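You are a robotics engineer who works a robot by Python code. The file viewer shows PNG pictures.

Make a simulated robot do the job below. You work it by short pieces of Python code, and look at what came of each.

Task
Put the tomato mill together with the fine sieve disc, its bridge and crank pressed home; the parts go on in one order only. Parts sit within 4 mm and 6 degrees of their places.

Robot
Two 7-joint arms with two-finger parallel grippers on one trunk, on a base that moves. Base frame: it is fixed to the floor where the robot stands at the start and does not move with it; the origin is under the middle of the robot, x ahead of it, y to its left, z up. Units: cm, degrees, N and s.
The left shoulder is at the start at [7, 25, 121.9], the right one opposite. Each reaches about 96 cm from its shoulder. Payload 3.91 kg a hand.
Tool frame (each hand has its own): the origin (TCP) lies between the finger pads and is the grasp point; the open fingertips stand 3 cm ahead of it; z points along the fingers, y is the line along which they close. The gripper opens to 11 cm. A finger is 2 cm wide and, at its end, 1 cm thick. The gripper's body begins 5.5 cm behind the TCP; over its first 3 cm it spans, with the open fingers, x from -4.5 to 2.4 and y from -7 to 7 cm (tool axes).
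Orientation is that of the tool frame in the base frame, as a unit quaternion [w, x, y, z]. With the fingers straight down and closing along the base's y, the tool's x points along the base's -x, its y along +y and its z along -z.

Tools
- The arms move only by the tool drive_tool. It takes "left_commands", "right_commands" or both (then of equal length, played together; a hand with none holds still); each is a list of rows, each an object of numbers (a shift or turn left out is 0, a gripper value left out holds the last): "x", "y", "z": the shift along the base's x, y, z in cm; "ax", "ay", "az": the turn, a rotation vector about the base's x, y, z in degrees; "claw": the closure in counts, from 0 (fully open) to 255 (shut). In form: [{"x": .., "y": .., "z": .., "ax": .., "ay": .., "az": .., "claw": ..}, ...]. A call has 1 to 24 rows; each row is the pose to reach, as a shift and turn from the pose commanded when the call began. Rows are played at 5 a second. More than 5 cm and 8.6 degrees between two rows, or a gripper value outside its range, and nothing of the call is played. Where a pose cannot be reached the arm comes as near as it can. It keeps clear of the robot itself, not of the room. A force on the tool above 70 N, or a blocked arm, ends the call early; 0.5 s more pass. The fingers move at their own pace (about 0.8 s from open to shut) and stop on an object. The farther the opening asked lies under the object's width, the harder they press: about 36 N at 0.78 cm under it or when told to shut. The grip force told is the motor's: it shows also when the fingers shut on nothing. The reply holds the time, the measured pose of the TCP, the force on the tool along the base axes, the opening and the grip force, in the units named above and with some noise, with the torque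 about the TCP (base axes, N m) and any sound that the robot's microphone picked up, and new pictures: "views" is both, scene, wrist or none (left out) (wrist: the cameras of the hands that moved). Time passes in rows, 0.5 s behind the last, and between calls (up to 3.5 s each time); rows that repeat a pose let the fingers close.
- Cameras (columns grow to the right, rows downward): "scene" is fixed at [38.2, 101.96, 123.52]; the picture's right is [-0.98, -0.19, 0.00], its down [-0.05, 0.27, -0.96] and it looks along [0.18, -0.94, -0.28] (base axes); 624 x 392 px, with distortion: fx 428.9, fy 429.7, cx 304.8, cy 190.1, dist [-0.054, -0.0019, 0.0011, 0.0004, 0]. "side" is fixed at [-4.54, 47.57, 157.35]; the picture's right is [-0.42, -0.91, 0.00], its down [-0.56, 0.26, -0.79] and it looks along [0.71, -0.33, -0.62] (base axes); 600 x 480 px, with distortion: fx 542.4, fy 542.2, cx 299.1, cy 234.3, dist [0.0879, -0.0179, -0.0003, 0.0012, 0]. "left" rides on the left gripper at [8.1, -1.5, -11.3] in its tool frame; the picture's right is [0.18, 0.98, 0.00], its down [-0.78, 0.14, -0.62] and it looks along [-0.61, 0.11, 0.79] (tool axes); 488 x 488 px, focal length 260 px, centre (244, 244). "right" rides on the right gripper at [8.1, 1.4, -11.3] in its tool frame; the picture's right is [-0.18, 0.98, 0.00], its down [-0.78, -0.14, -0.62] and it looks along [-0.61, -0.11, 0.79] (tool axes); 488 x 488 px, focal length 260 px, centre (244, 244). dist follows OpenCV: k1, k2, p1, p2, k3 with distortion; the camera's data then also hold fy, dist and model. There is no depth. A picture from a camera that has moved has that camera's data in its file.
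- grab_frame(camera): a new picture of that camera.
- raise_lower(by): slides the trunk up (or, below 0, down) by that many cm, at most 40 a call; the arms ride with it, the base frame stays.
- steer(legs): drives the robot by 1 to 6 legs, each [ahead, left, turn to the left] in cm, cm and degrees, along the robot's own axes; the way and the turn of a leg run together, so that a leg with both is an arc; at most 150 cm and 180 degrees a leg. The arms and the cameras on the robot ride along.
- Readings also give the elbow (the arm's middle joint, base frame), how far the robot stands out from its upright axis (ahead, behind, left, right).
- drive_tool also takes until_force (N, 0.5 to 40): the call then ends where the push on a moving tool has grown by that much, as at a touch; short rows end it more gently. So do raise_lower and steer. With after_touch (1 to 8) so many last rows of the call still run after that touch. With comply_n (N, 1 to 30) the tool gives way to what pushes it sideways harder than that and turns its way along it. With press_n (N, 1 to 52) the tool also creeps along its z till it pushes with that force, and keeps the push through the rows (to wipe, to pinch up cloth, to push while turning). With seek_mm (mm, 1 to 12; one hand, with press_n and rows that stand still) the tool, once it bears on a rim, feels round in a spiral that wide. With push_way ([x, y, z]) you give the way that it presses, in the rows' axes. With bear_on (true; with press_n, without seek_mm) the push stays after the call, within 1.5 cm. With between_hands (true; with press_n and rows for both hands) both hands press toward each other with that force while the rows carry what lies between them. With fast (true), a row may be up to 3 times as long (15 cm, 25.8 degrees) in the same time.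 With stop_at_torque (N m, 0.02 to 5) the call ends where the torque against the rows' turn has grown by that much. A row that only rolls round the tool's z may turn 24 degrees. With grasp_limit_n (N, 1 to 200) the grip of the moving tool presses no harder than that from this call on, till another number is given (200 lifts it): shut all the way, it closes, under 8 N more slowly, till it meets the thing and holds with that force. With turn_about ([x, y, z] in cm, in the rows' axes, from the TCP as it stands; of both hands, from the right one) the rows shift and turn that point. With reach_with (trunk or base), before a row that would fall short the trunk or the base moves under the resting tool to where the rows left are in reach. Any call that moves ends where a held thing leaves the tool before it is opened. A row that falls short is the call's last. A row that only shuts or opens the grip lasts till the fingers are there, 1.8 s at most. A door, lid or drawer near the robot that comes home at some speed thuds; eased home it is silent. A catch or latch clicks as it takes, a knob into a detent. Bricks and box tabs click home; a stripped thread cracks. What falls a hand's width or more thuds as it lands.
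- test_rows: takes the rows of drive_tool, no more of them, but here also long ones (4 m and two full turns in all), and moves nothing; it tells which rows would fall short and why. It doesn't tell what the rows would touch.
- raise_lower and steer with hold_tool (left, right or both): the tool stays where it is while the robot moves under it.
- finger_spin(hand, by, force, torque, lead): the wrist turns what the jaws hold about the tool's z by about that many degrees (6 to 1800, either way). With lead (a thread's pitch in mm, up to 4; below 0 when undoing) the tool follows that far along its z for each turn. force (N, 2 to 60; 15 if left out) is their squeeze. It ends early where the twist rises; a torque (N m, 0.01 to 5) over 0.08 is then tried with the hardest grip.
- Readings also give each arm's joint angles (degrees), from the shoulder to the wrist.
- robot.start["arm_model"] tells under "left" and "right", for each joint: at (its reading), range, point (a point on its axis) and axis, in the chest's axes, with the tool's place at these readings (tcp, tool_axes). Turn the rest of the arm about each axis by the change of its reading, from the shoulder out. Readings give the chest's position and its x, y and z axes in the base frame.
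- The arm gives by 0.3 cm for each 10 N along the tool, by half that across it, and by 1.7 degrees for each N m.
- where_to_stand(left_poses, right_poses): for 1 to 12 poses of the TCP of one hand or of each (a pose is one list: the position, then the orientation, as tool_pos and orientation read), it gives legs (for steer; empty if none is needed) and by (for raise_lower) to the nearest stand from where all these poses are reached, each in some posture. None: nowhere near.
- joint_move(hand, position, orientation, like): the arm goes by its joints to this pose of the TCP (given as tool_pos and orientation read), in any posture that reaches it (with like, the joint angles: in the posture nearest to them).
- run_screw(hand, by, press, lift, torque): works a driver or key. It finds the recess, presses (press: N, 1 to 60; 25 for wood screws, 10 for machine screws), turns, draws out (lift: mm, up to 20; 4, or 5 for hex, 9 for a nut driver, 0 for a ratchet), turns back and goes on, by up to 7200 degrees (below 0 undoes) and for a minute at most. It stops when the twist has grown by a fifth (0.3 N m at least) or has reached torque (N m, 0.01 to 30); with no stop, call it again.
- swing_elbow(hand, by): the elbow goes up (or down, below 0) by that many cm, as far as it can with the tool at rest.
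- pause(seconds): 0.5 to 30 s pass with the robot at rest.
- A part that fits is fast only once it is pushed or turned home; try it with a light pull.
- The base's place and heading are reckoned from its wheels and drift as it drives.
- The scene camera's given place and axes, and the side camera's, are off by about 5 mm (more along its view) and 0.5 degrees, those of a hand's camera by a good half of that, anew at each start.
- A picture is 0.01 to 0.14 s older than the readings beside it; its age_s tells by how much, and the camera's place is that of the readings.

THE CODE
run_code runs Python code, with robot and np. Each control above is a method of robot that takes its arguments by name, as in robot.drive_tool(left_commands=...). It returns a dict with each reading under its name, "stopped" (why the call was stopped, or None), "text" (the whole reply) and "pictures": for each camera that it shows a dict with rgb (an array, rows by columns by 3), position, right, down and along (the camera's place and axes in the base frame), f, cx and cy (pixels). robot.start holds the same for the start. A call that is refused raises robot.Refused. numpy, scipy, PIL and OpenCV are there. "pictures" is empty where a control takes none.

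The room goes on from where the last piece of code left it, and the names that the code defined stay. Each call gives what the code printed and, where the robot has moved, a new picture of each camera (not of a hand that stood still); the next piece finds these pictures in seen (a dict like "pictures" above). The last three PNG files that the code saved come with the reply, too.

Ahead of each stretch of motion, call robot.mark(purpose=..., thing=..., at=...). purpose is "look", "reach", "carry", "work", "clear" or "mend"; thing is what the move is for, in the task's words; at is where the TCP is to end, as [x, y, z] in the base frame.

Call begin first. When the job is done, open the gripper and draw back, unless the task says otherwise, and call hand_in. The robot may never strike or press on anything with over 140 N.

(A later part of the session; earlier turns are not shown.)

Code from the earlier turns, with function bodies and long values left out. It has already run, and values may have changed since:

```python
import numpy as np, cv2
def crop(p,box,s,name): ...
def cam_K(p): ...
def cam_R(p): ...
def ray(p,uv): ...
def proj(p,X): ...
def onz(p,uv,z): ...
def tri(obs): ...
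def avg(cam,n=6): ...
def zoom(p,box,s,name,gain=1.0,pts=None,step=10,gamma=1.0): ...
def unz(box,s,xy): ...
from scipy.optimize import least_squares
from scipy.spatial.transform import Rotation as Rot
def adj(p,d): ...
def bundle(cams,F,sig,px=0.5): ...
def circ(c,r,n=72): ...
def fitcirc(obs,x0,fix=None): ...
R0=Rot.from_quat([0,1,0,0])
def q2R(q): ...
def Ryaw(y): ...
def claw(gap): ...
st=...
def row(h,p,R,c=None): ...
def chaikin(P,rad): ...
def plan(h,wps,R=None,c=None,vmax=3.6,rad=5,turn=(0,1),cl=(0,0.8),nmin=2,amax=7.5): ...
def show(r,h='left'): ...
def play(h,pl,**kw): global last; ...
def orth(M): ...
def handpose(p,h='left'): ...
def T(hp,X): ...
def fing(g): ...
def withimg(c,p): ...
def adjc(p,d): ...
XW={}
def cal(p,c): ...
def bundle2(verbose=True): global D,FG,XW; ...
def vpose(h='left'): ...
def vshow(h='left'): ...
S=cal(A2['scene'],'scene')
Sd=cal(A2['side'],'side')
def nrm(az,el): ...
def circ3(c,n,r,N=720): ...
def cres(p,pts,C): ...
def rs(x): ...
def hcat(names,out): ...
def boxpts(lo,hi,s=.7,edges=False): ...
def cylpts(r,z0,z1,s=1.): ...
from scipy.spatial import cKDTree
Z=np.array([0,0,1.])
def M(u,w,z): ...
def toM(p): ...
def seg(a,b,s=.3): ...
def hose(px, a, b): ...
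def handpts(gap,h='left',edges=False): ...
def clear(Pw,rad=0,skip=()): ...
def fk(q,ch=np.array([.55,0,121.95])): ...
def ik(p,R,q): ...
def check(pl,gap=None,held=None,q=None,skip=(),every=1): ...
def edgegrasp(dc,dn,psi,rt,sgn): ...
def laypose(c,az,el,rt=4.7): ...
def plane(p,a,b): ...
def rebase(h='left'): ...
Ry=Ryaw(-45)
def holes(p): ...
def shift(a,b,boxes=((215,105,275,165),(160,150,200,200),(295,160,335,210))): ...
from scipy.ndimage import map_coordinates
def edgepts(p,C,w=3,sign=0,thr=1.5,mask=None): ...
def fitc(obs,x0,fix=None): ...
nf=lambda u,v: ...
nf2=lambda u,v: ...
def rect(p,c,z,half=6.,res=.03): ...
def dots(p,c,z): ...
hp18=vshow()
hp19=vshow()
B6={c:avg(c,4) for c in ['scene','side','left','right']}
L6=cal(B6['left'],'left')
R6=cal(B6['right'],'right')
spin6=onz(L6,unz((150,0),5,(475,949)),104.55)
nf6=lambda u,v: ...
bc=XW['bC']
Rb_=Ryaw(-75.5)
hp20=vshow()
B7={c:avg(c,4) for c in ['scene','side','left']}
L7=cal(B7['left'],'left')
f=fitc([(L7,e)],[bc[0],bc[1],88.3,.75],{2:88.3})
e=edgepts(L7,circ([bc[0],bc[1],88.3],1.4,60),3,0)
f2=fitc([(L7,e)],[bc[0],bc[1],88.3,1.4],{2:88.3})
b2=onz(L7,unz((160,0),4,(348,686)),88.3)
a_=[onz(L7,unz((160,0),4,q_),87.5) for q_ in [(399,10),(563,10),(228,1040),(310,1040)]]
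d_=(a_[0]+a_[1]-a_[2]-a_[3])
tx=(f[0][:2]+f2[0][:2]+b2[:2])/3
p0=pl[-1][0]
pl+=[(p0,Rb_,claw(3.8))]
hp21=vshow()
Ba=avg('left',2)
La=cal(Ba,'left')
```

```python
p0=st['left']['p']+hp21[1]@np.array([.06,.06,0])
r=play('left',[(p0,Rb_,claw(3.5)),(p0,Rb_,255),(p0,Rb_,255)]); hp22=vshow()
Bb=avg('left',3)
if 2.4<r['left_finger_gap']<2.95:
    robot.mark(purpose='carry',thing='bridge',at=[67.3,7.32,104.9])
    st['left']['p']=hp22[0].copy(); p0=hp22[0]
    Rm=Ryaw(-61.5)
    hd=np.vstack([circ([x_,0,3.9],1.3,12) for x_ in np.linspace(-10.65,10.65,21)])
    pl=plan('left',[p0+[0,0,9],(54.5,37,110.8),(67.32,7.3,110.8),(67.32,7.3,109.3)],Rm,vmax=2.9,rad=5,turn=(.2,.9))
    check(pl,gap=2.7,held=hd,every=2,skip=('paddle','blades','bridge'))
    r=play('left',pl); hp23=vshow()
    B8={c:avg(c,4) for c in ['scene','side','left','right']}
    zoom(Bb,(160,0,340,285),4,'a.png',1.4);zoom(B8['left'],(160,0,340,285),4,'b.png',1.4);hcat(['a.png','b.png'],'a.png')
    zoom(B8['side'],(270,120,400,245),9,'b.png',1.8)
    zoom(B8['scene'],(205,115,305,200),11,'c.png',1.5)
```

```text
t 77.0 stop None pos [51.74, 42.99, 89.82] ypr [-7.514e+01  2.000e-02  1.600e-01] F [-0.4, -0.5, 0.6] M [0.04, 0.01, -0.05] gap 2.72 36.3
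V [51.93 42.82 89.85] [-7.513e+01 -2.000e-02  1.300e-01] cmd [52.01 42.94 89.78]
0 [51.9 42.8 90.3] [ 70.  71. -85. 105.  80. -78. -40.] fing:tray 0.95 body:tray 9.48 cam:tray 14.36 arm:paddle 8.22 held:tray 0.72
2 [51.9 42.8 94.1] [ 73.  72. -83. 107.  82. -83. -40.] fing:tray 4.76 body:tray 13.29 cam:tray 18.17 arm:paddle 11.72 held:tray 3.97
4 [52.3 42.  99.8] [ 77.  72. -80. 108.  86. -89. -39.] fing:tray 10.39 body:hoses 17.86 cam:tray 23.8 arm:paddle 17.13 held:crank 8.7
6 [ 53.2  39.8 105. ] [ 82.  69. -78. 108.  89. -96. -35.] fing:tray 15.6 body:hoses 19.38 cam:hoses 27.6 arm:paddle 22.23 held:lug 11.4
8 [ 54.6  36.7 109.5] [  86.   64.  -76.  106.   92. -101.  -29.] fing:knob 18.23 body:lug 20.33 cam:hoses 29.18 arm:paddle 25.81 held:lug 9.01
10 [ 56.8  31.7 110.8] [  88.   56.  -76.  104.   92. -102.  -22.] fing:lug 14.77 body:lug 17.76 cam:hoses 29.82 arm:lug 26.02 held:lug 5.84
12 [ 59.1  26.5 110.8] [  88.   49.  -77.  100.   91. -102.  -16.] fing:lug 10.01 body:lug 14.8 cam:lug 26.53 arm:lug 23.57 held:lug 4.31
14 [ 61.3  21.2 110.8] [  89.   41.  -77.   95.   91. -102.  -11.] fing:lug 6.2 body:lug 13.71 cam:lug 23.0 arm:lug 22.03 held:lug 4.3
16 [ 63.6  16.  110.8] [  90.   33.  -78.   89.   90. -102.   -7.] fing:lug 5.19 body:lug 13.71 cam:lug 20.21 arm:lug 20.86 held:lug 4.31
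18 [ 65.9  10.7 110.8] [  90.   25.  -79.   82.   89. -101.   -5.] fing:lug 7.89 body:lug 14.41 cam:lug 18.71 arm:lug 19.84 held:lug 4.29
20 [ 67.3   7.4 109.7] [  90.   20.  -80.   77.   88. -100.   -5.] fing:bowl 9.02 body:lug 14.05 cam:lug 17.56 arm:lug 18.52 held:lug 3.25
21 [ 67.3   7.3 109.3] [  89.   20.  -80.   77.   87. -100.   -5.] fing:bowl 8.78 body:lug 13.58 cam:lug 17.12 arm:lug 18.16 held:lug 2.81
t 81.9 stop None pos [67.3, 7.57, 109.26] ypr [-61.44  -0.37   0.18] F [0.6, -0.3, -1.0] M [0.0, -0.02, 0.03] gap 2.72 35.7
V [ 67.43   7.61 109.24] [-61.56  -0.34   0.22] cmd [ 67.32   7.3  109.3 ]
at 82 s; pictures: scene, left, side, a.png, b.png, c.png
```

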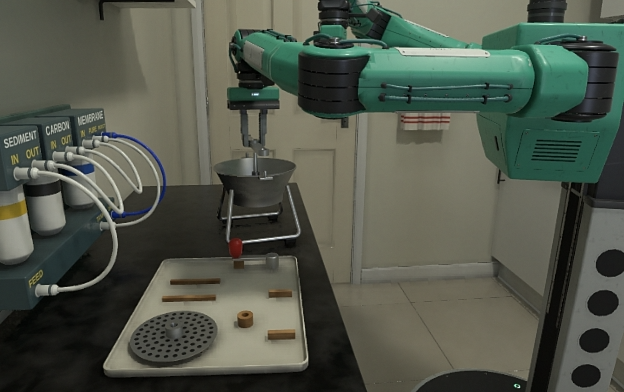

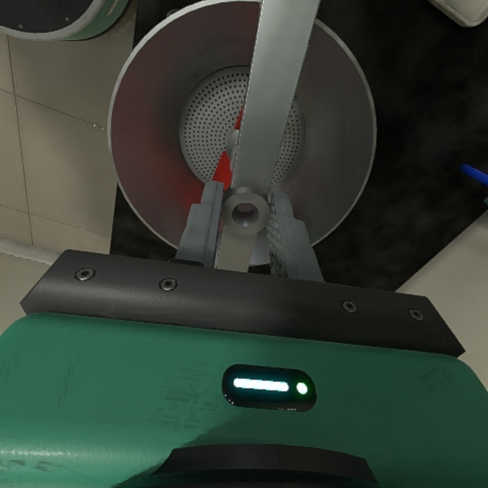

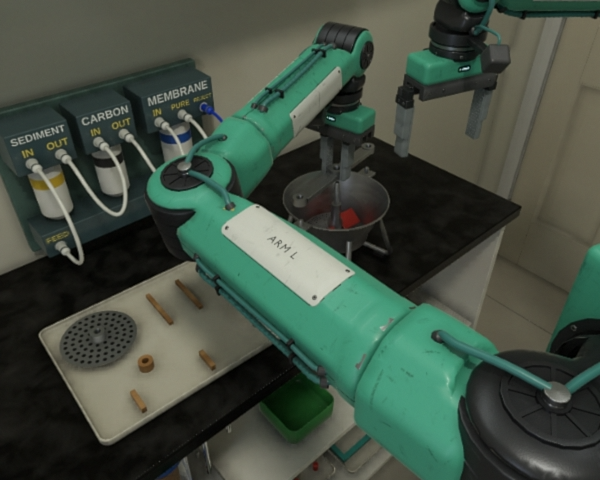

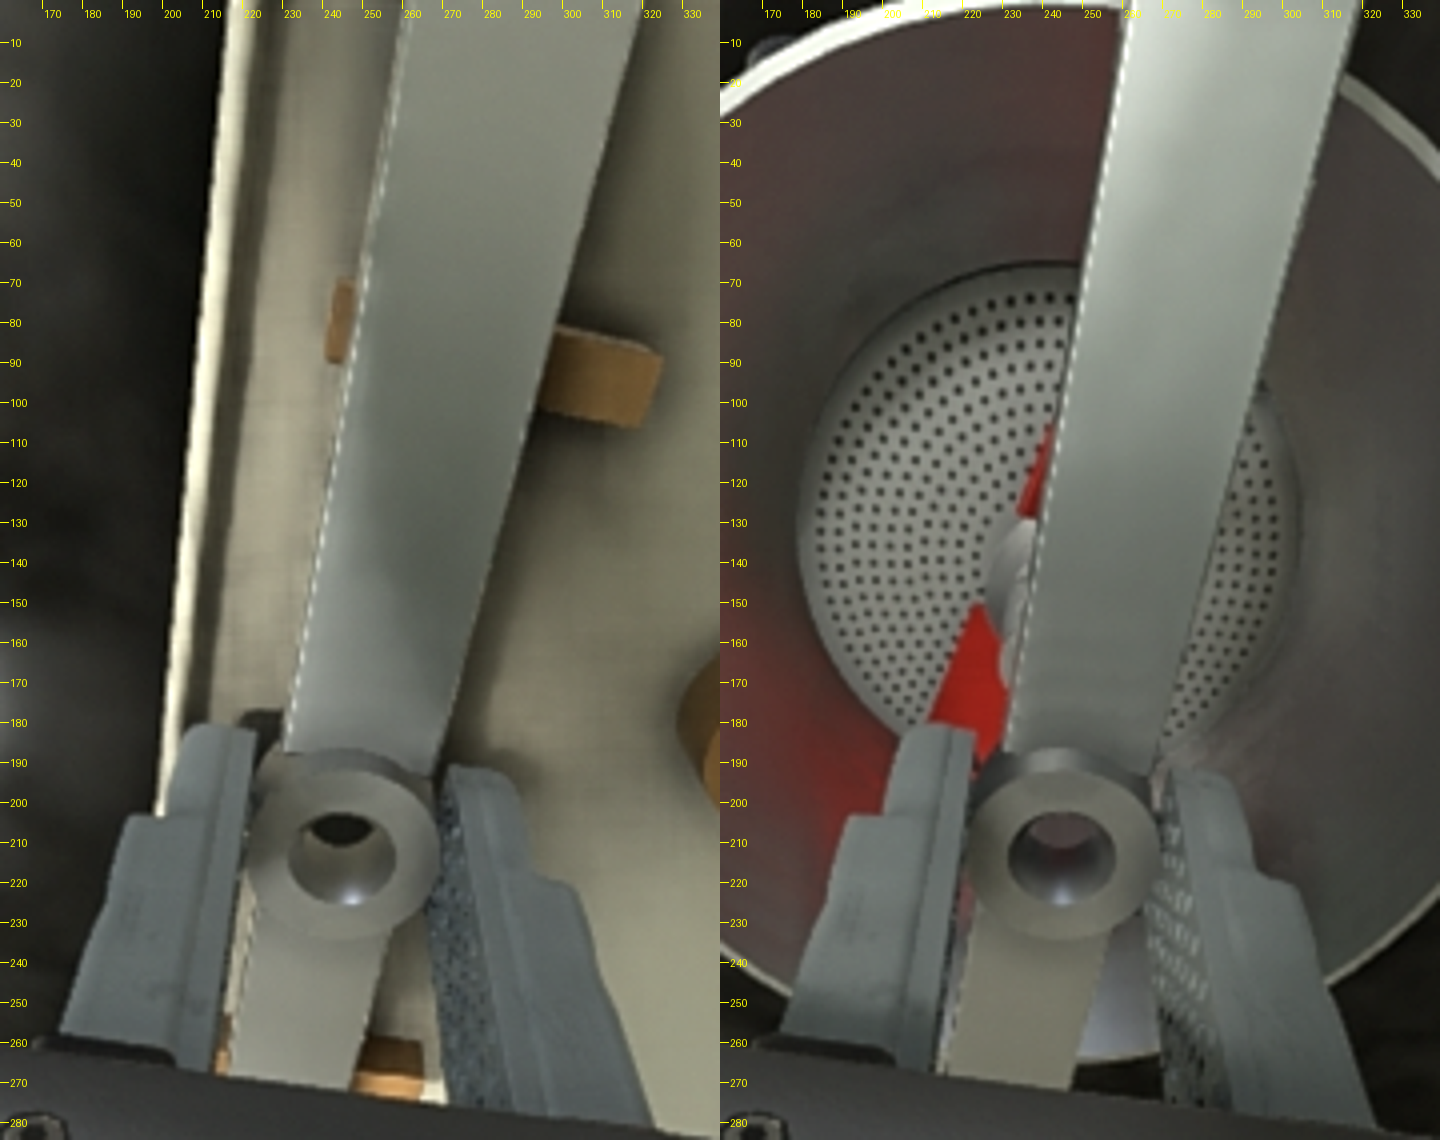

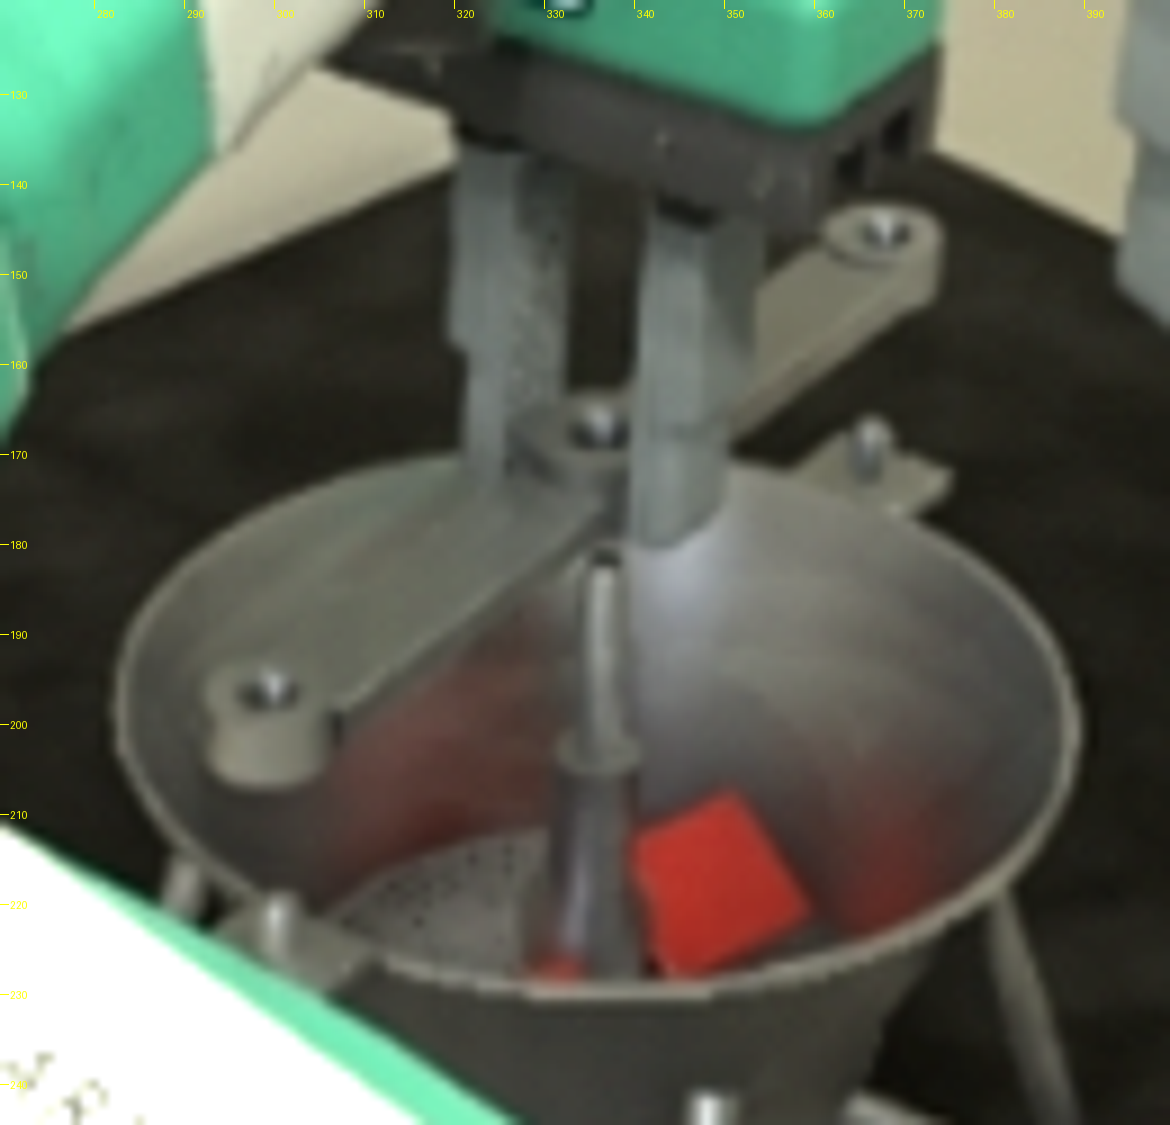

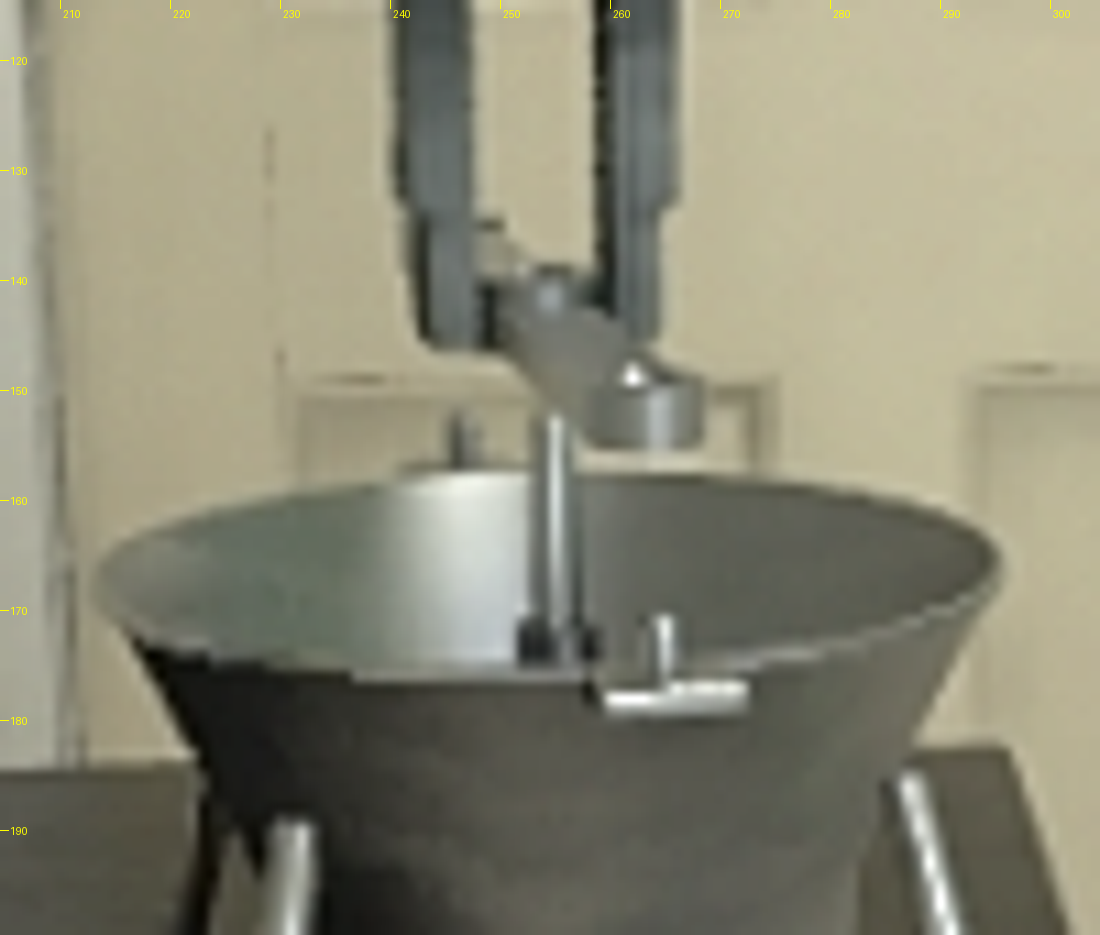

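```python
def dotpix(p,c,z):
    d=dots(p,c,z); return proj(p,np.c_[d,np.full(len(d),z)])
# reference model in frame B6 (mill frame as seen by the hand camera)
rim6=np.array([67.485,7.35,101.23]); ref=dots(L6,(67.4,7.3),93.5); ref=np.c_[ref,np.full(len(ref),93.5)]
lf=[onz(L6,q_,101.25) for q_ in [(212.4,260.3),(241.1,263.8),(211.2,266.5),(239.8,270.5)]]; ln=onz(L6,(305.6,3.5),101.25)
mid=np.mean(lf,0); wl=(np.linalg.norm(lf[0]-lf[1])+np.linalg.norm(lf[2]-lf[3]))/2
d_=ln-(lf[1]+lf[3])/2; yaw6=np.degrees(np.arctan2(d_[1],d_[0])); d2_=rim6-mid
print('lug w',wl,'dir by edges',yaw6,'dir by centre',np.degrees(np.arctan2(d2_[1],d2_[0])))
def register(p,mask):
    Lc=cal(p,'left'); px=dotpix(Lc,(67.4,7.3),93.5); px=np.array([q for q in px if mask(*q)])
    er=edgepts(Lc,circ(rim6,9.8,160),3.5,0,mask=mask); d=np.zeros(6)
    # coarse search on the hole pattern
    best=max(((sum(cKDTree(px).query(proj(adj(Lc,np.array([a,b,0,0,0,0])),ref))[0]<.8),a,b) for a in np.arange(-.3,.31,.05) for b in np.arange(-.3,.31,.05)))
    d[:2]=best[1:]
    for it in range(3):
        c_=adj(Lc,d); dist,ix=cKDTree(px).query(proj(c_,ref)); ok=dist<1.3
        er=edgepts(c_,circ(rim6,9.8,160),2.5,0,mask=mask)
        def res(x):
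            c_=adj(Lc,x); return np.r_[(proj(c_,ref[ok])-px[ix[ok]]).ravel()/.2,np.array(cres(c_,er,circ(rim6,9.8,720)))/.2,x[:3]/.15,x[3:]/.2]
        s=least_squares(res,d+1e-3,loss='cauchy',diff_step=None); d=s.x
    print('reg',best,ok.sum(),len(er),d.round(2),np.median(np.abs(s.fun))*.2)
    return adj(p,d)
bar=lambda u,v: (256-.17*v<u<325-.27*v)
m8=lambda u,v: v<240+.13*u-6 and not(170<u<328 and v>175) and not bar(u,v)
P8=register(B8['left'],m8); L8r=cal(P8,'left'); h8=handpose(P8)
print('hand',h8[0].round(2),(Rot.from_matrix(h8[1])*R0.inv()).as_euler('zyx',degrees=True).round(2))
def ontool(L,h,uv,zt):
    o,v=ray(L,uv);o=(o-h[0])@h[1];v=v@h[1];return o+v*(zt-o[2])/v[2]
bt=ontool(L8r,h8,unz((160,0),4,(1062-720,857)),1.5); print('boss tool',bt)
def lineedge(p,a,b,sign,n=25,w=3):
    g=cv2.GaussianBlur(cv2.cvtColor(p['rgb'],cv2.COLOR_RGB2GRAY).astype(np.float32),(0,0),.6); s=np.arange(-w,w+.01,.1);o=[]
    for q_ in np.linspace(a,b,n):
        v=map_coordinates(g,[np.full(len(s),q_[1]),q_[0]+s],order=3);o.append((q_[0]+s[(np.gradient(v)*sign).argmax()],q_[1]))
    return o
eL=[ontool(L8r,h8,q_,2.3) for q_ in lineedge(B8['left'],(258.5,10),(250,62),1,8)]
eR=[ontool(L8r,h8,q_,2.3) for q_ in lineedge(Bb,(316,10),(269,185),-1,12)+lineedge(Bb,(256.5,233),(252,256),1,5)]
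eL2=[ontool(L8r,h8,q_,2.3) for q_ in [unz((160,0),4,q) for q in [(1123-720,10),(1004-720,745),(945-720,1060)]]]
print(np.round(eL,2)[:,:2].T,np.round(eR,2)[:,:2].T,np.round(eL2,2),sep='\n')
for nm,x_,uv,z_ in (('near',10.65,(299.3,196.4),1.92),('far',-10.65,(367.6,145.5),1.92),('mid',0,(336.2,167.3),1.5)):
    Pw=T(h8,[bt[0]+x_,bt[1],z_])[0]; print(nm,'hand model',Pw.round(2),'side',onz(Sd,uv,Pw[2]-.08).round(2))
print('near tri',tri([(Sd,(299.3,196.4)),(S,(263.0,149.1))]),'mid tri',tri([(Sd,(336.2,167.3)),(S,(254.5,139.1))]))
print('pins',onz(Sd,(300.3,219.7),102.45),onz(Sd,(366.4,166.7),102.45),onz(Sd,(336.2,182.1),104.5))
```

```text
lug w 2.9083146833134346 dir by edges 118.50185979864222 dir by centre 118.18542956274639
reg (np.int64(216), np.float64(0.09999999999999992), np.float64(-5.551115123125783e-17)) 216 90 [ 0.12 -0.03 -0.05 -0.02  0.06 -0.01] 0.04051946042342536
hand [ 67.54   7.58 109.18] [-61.56  -0.28   0.2 ]
boss tool [ 0.06296355 -0.02205116  1.5       ]
[[ 8.65  8.43  8.2   7.97  7.73  7.49  7.24  6.98]
 [-1.01 -1.01 -1.01 -1.02 -1.02 -1.01 -1.01 -1.03]]
[[ 9.04  8.56  8.06  7.52  6.96  6.35  5.7   5.01  4.26  3.46  2.6   1.67
  -1.65 -2.12 -2.6  -3.1  -3.6 ]
 [ 1.14  1.14  1.14  1.13  1.13  1.12  1.12  1.13  1.11  1.11  1.12  1.11
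   1.23  1.2   1.24  1.23  1.28]]
[[ 8.86 -1.07  2.3 ]
 [ 1.22 -1.06  2.3 ]
 [-4.86 -1.19  2.3 ]]
near hand model [ 62.43  16.99 107.27] side [ 62.37  16.83 107.19]
far hand model [ 72.57  -1.74 107.26] side [ 72.35  -1.85 107.18]
mid hand model [ 67.5    7.63 107.68] side [ 67.3    7.45 107.6 ]
near tri (array([ 62.5025763 ,  16.76713328, 107.0656165 ]), [array([0. , 0.1]), array([-0.1, -0.1])]) mid tri (array([ 67.22928702,   7.46644943, 107.57728395]), [array([0.1, 0.4]), array([-0.2, -0.2])])
pins [ 62.28850011  16.68835847 102.45      ] [ 72.47572863  -2.09971761 102.45      ] [ 67.305636     7.29740972 104.5       ]
at 82 s; pictures: none, as the robot has not moved
```

```python
st['left']['p']=h8[0].copy()
x,y=h8[0][:2]+[-.06,-.25]
pl=[((x,y,z),Rm,None) for z in [108.9,108.5,108.2,108.0,107.8,107.55,107.2,106.8,106.5]+list(np.arange(106.3,104.5,-.15))]
r=play('left',pl,until_force=8); hp24=vshow(); print(r['text'][-250:])
B9={c:avg(c,4) for c in ['scene','side','left','right']}
zoom(B9['left'],(160,100,340,285),5,'a.png',1.4)
zoom(B9['side'],(270,135,400,245),9,'b.png',1.8)
zoom(B9['scene'],(205,125,305,200),11,'c.png',1.5)
```

```text
t 86.5 stop None pos [67.07, 7.47, 104.89] ypr [-61.59  -0.25   0.65] F [1.9, 2.1, 0.4] M [0.19, -0.02, 0.0] gap 2.72 36.0
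V [ 67.2    7.3  104.78] [-61.58  -0.24   0.44] cmd [ 67.48   7.33 104.65]
[160.0, -180.0]
trunk travel left (down, up): [-65.5, 28.5]
robot x, y, heading: [0.11, 0.09, 0.0]
stands out: [73.2, 29.0, 44.9, 41.2]
chest position: [0.54, 0.16, 121.91]
chest axes: [[1.0, 0.0, -0.0047], [0.0, 1.0, -0.0006], [0.0047, 0.0006, 1.0]]
at 87 s; pictures: scene, left, side, a.png, b.png, c.png
```

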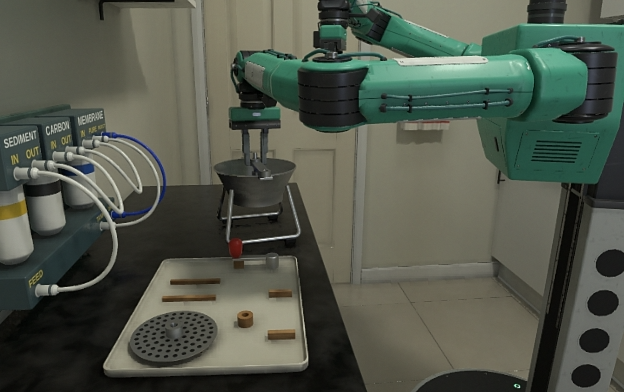

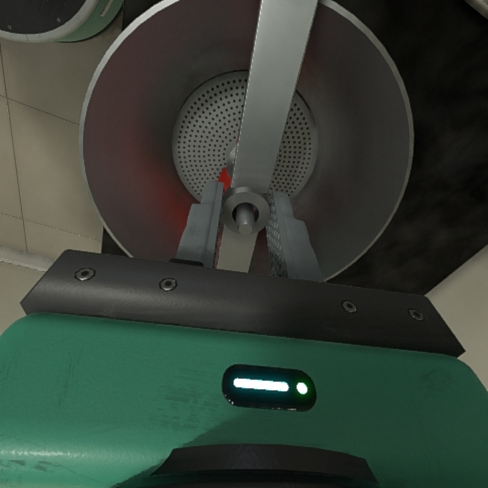

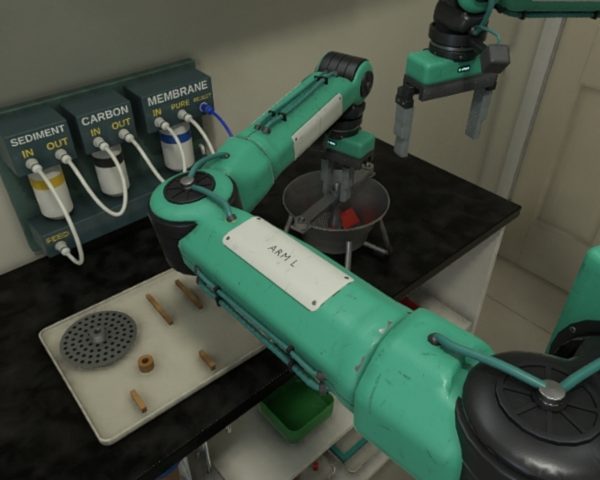

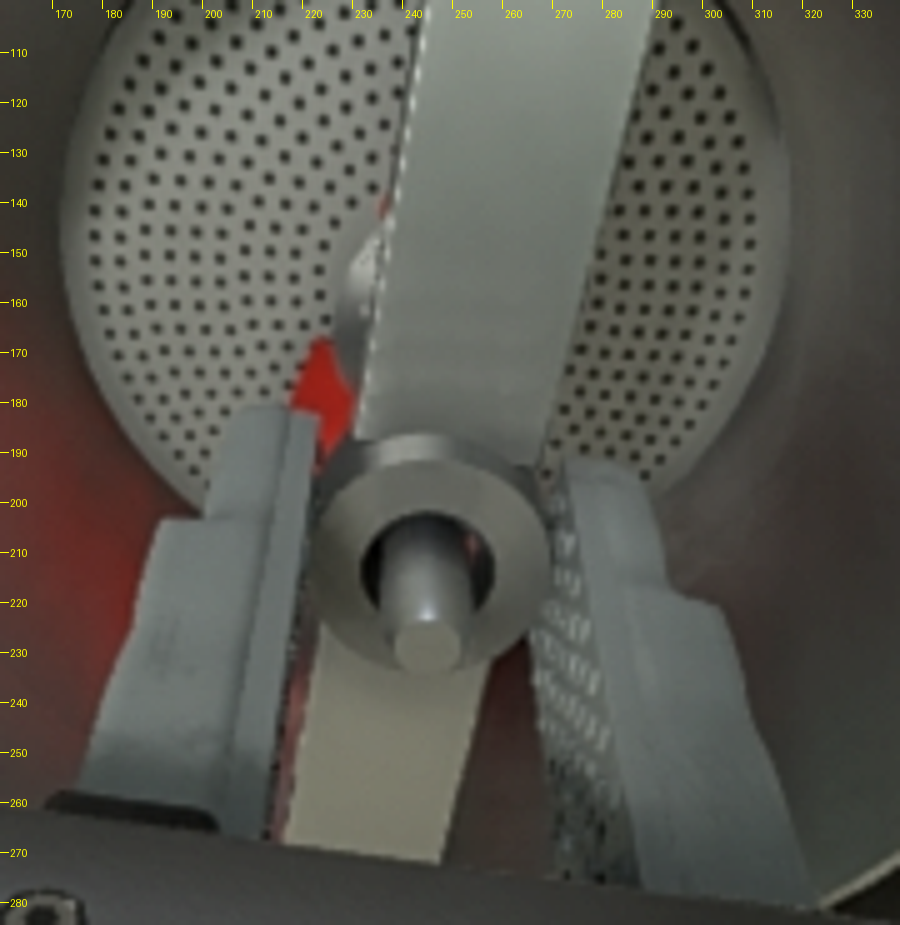

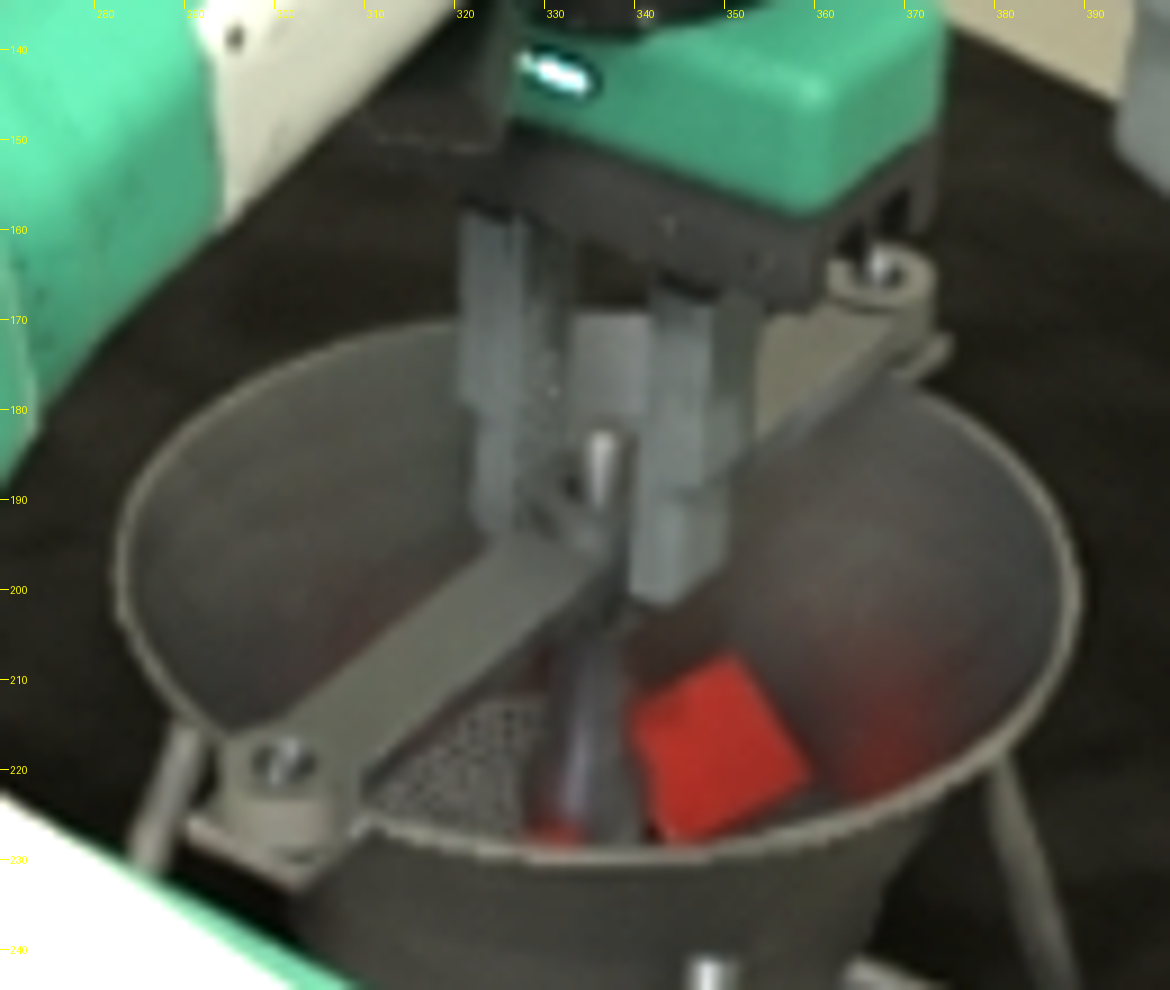

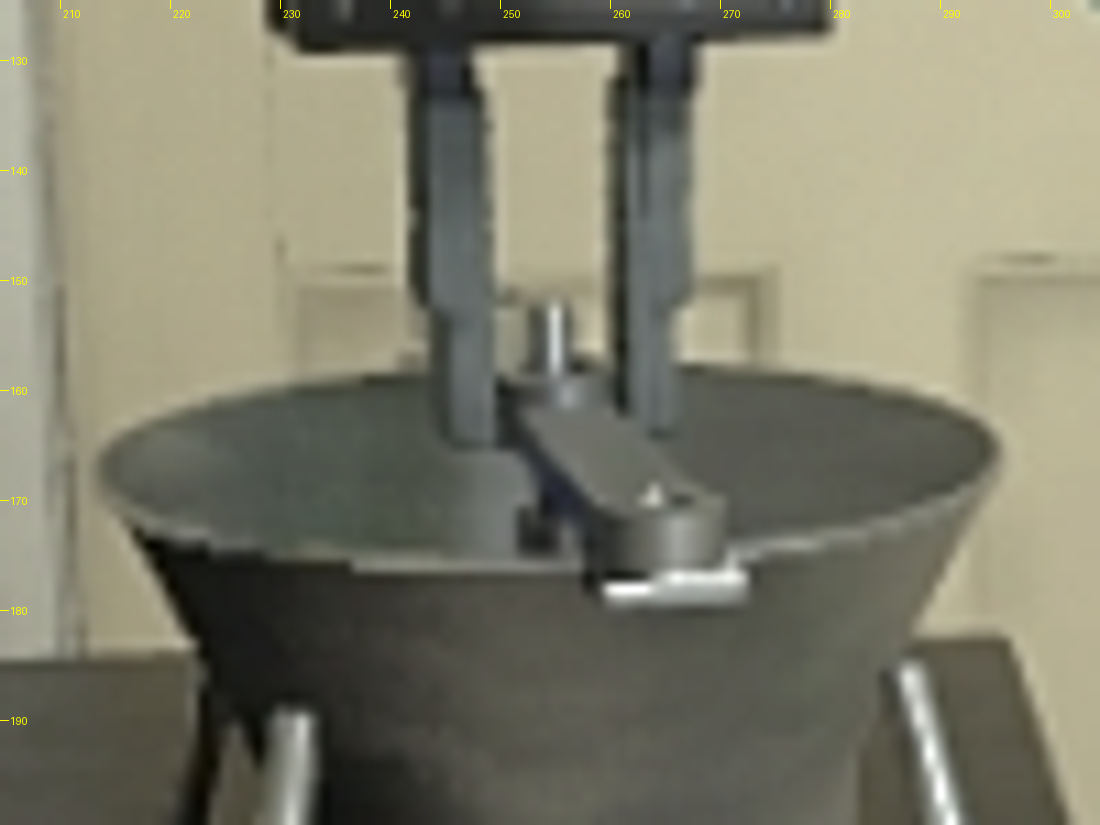

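```python
robot.mark(purpose='work',thing='bridge',at=[67.25,7.35,104.5])
p0=st['left']['p'].copy();R_=st['left']['R']
r=play('left',[(p0,R_,None)]*10,press_n=28); hp25=vshow(); print(r['text'])
C1={c:avg(c,4) for c in ['scene','side','left']}
zoom(C1['left'],(160,100,340,285),5,'a.png',1.4)
zoom(C1['side'],(270,135,400,245),9,'b.png',1.8)
zoom(C1['scene'],(205,125,305,200),11,'c.png',1.5)
```

```text
t 88.7 stop None pos [67.38, 7.4, 103.49] ypr [-61.44  -0.63   0.16] F [3.6, 3.5, 25.6] M [0.05, 0.04, 0.0] gap 2.77 36.0
V [ 67.17   7.4  103.52] [-61.46  -0.71   0.12] cmd [ 67.38   7.4  103.49]
clock: 88.7
left_tool_pos: [67.38, 7.4, 103.49]
left_orientation: [0.004, 0.511, 0.86, 0.004]
left_force: [3.6, 3.5, 25.6]
left_mean force: [2.58, 3.62, 17.35]
left_moment: [0.05, 0.04, 0.0]
left_finger_gap: 2.77
left_finger_force: 36.0
left_joint angles: [85.5, 20.5, -81.6, 78.2, 83.7, -95.4, -4.4]
left_elbow: [45.17, 36.96, 119.24]
right_tool_pos: [49.93, 1.12, 122.36]
right_orientation: [0.001, 0.001, 1.0, -0.001]
right_force: [1.1, 0.4, -0.5]
right_mean force: [0.22, 0.05, 0.13]
right_moment: [0.02, 0.01, 0.02]
right_finger_gap: 10.99
right_finger_force: 0.0
right_joint angles: [112.1, 17.4, -87.1, 97.9, -67.7, 96.3, -97.7]
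right_elbow: [42.78, -35.02, 136.56]
left joints allow a turn about the tool's z of: [160.0, -180.0]
trunk travel left (down, up): [-65.5, 28.5]
robot x, y, heading: [0.11, 0.09, 0.0]
stands out: [73.3, 29.0, 44.9, 41.2]
chest position: [0.25, -0.01, 122.02]
chest axes: [[1.0, -0.0001, -0.0024], [0.0001, 1.0, -0.0004], [0.0024, 0.0004, 1.0]]
heard: snap
at 89 s; pictures: scene, left, side, a.png, b.png, c.png
```

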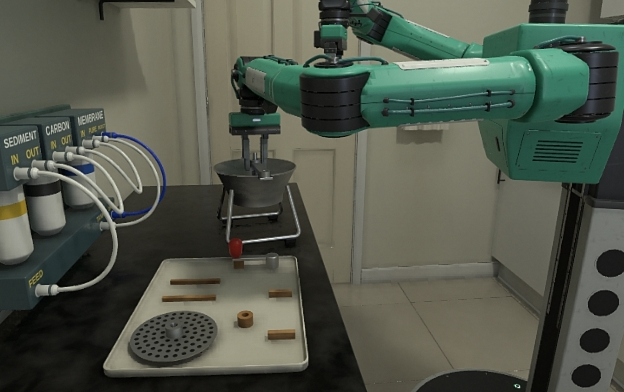

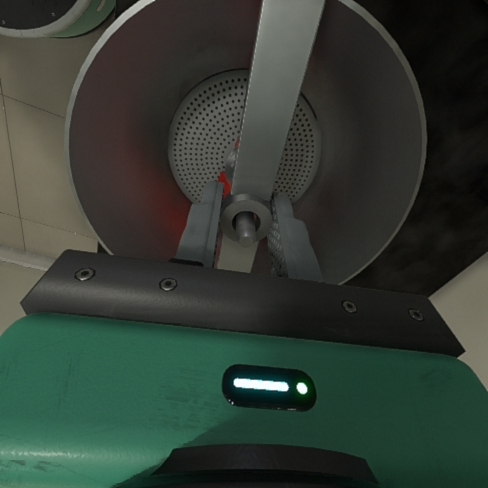

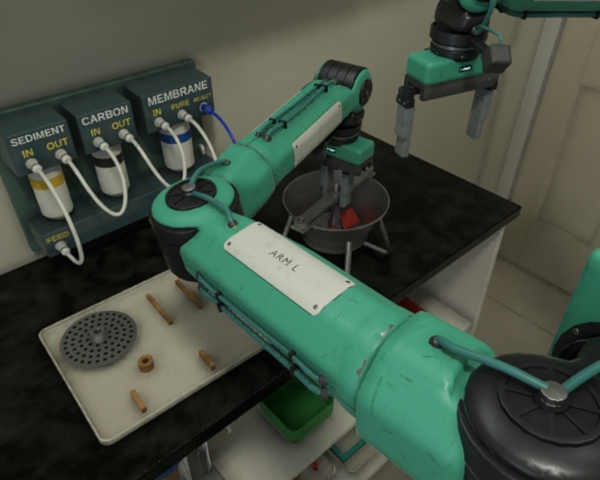

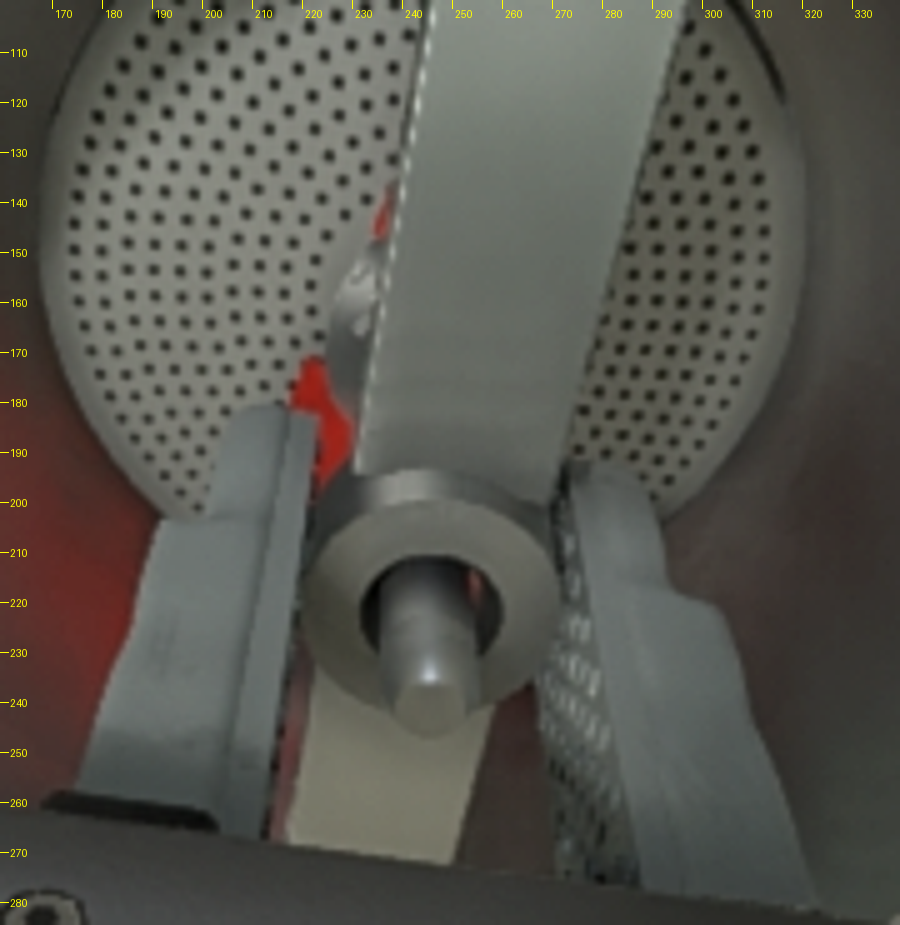

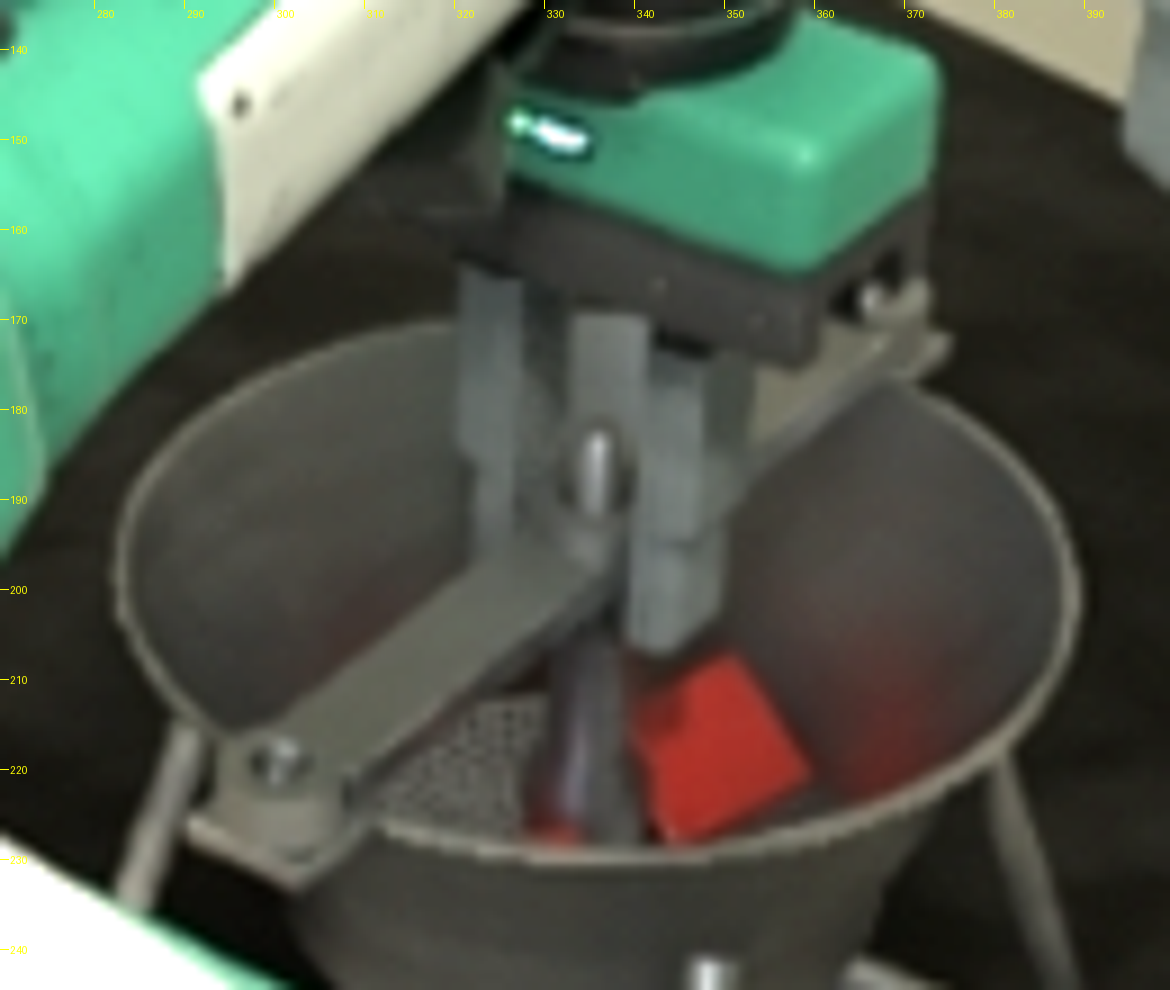

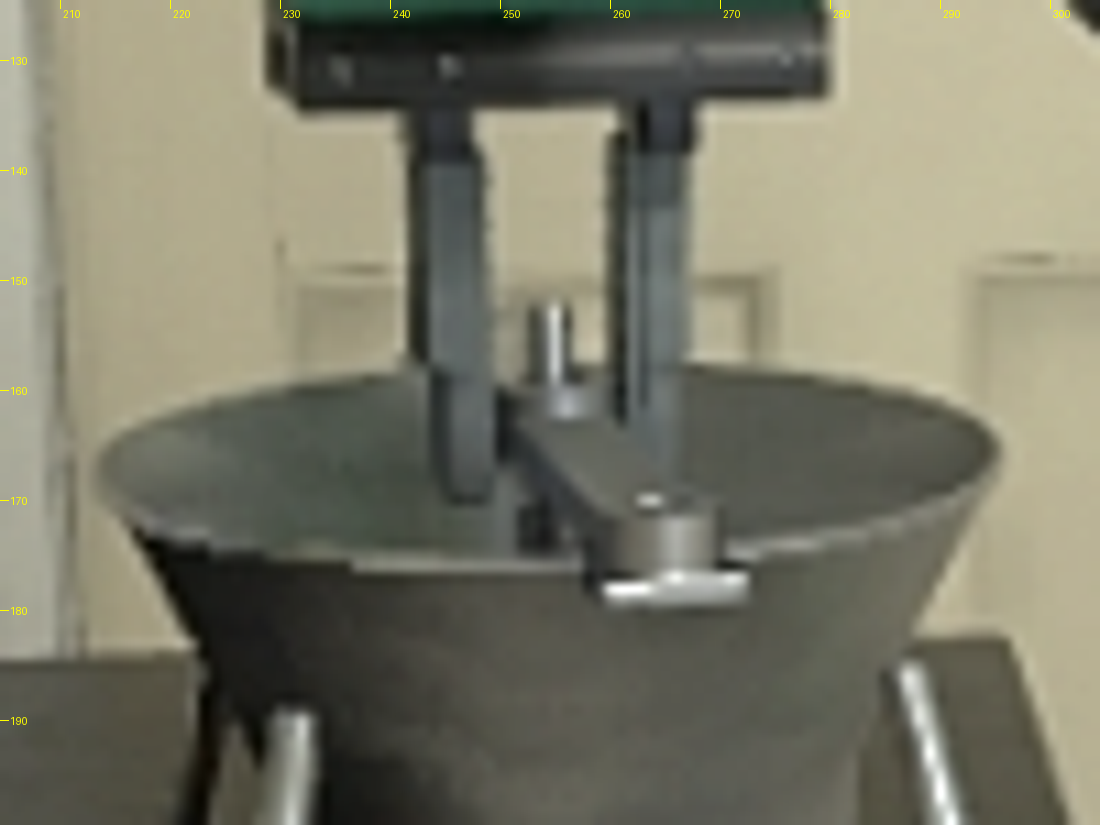

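```python
p0=st['left']['p'].copy();R_=st['left']['R']
r=play('left',[(p0+dz*Z,R_,None) for dz in (.1,.2,.25,.25,.25)]); hp26=vshow(); print(r.get('left_mean force'), r['text'][-120:])
```

```text
t 89.8 stop None pos [67.38, 7.4, 103.49] ypr [-61.44  -0.63   0.16] F [4.1, 5.3, 19.9] M [0.03, -0.06, 0.0] gap 2.73 36.5
V [ 67.17   7.4  103.52] [-61.46  -0.72   0.13] cmd [ 67.38   7.4  103.74]
[3.5, 5.12, 19.68] hest position: [0.49, 0.06, 121.86]
chest axes: [[1.0, 0.0001, -0.0031], [-0.0001, 1.0, -0.0007], [0.0031, 0.0007, 1.0]]
at 90 s; pictures: scene, side
```

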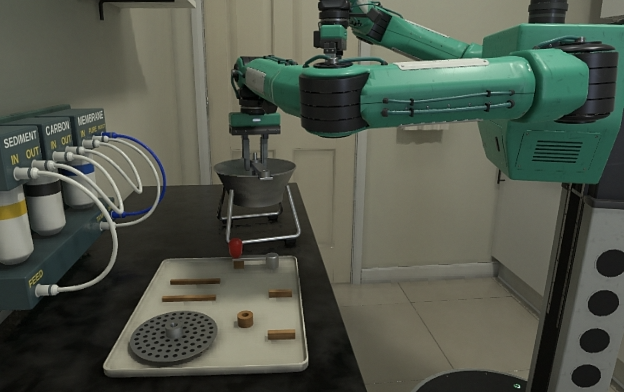

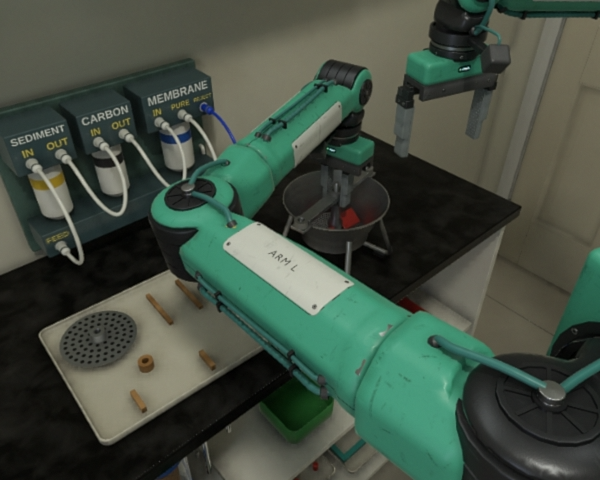

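```python
p0=st['left']['p'].copy();R_=st['left']['R']
r=play('left',[(p0+s*np.array([.04,.06,1.03]),R_,None) for s in (.35,.7,.9,1,1,1,1)]); hp27=vshow(); print(r.get('left_mean force'), r['text'][-120:])
```

```text
t 91.3 stop None pos [67.38, 7.4, 103.49] ypr [-61.44  -0.47   0.12] F [1.9, 1.0, -0.8] M [0.02, -0.24, 0.0] gap 2.73 35.8
V [ 67.27   7.37 103.54] [-61.48  -0.46   0.14] cmd [ 67.42   7.46 104.77]
[2.52, 0.58, -0.72] chest position: [0.6, 0.19, 121.98]
chest axes: [[1.0, -0.0001, -0.0049], [0.0001, 1.0, -0.0004], [0.0049, 0.0004, 1.0]]
at 91 s; pictures: scene, side
```

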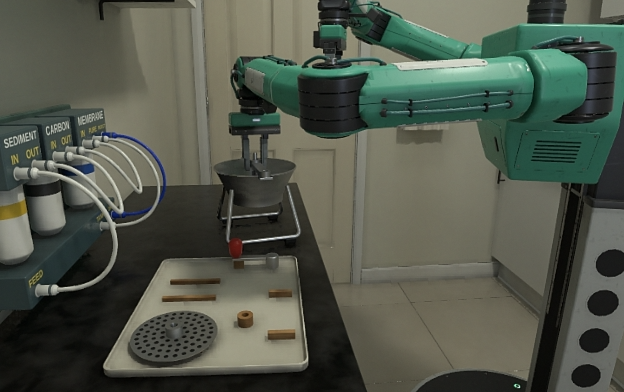

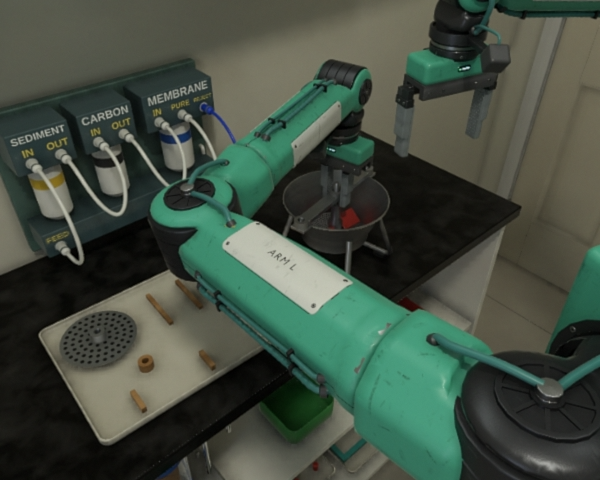

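```python
p0=st['left']['p'].copy();R_=st['left']['R']
r=play('left',[(p0+s*np.array([.02,0,.2]),R_,None) for s in (.6,1,1,1,1)]); hp27=vshow(); print(r.get('left_mean force'), r['text'][-120:])
```

```text
t 92.4 stop None pos [67.39, 7.4, 103.5] ypr [-6.144e+01 -2.600e-01 -2.000e-02] F [2.4, -2.2, -4.9] M [0.0, -0.21, 0.02] gap 2.73 35.5
V [ 67.27   7.37 103.54] [-61.5   -0.37   0.1 ] cmd [ 67.44   7.46 104.97]
[2.78, -1.52, -4.8] 1.3]
chest position: [0.75, -0.06, 121.97]
chest axes: [[1.0, -0.0001, -0.0055], [0.0001, 1.0, 0.0], [0.0055, 0.0, 1.0]]
at 92 s; pictures: scene, side
```

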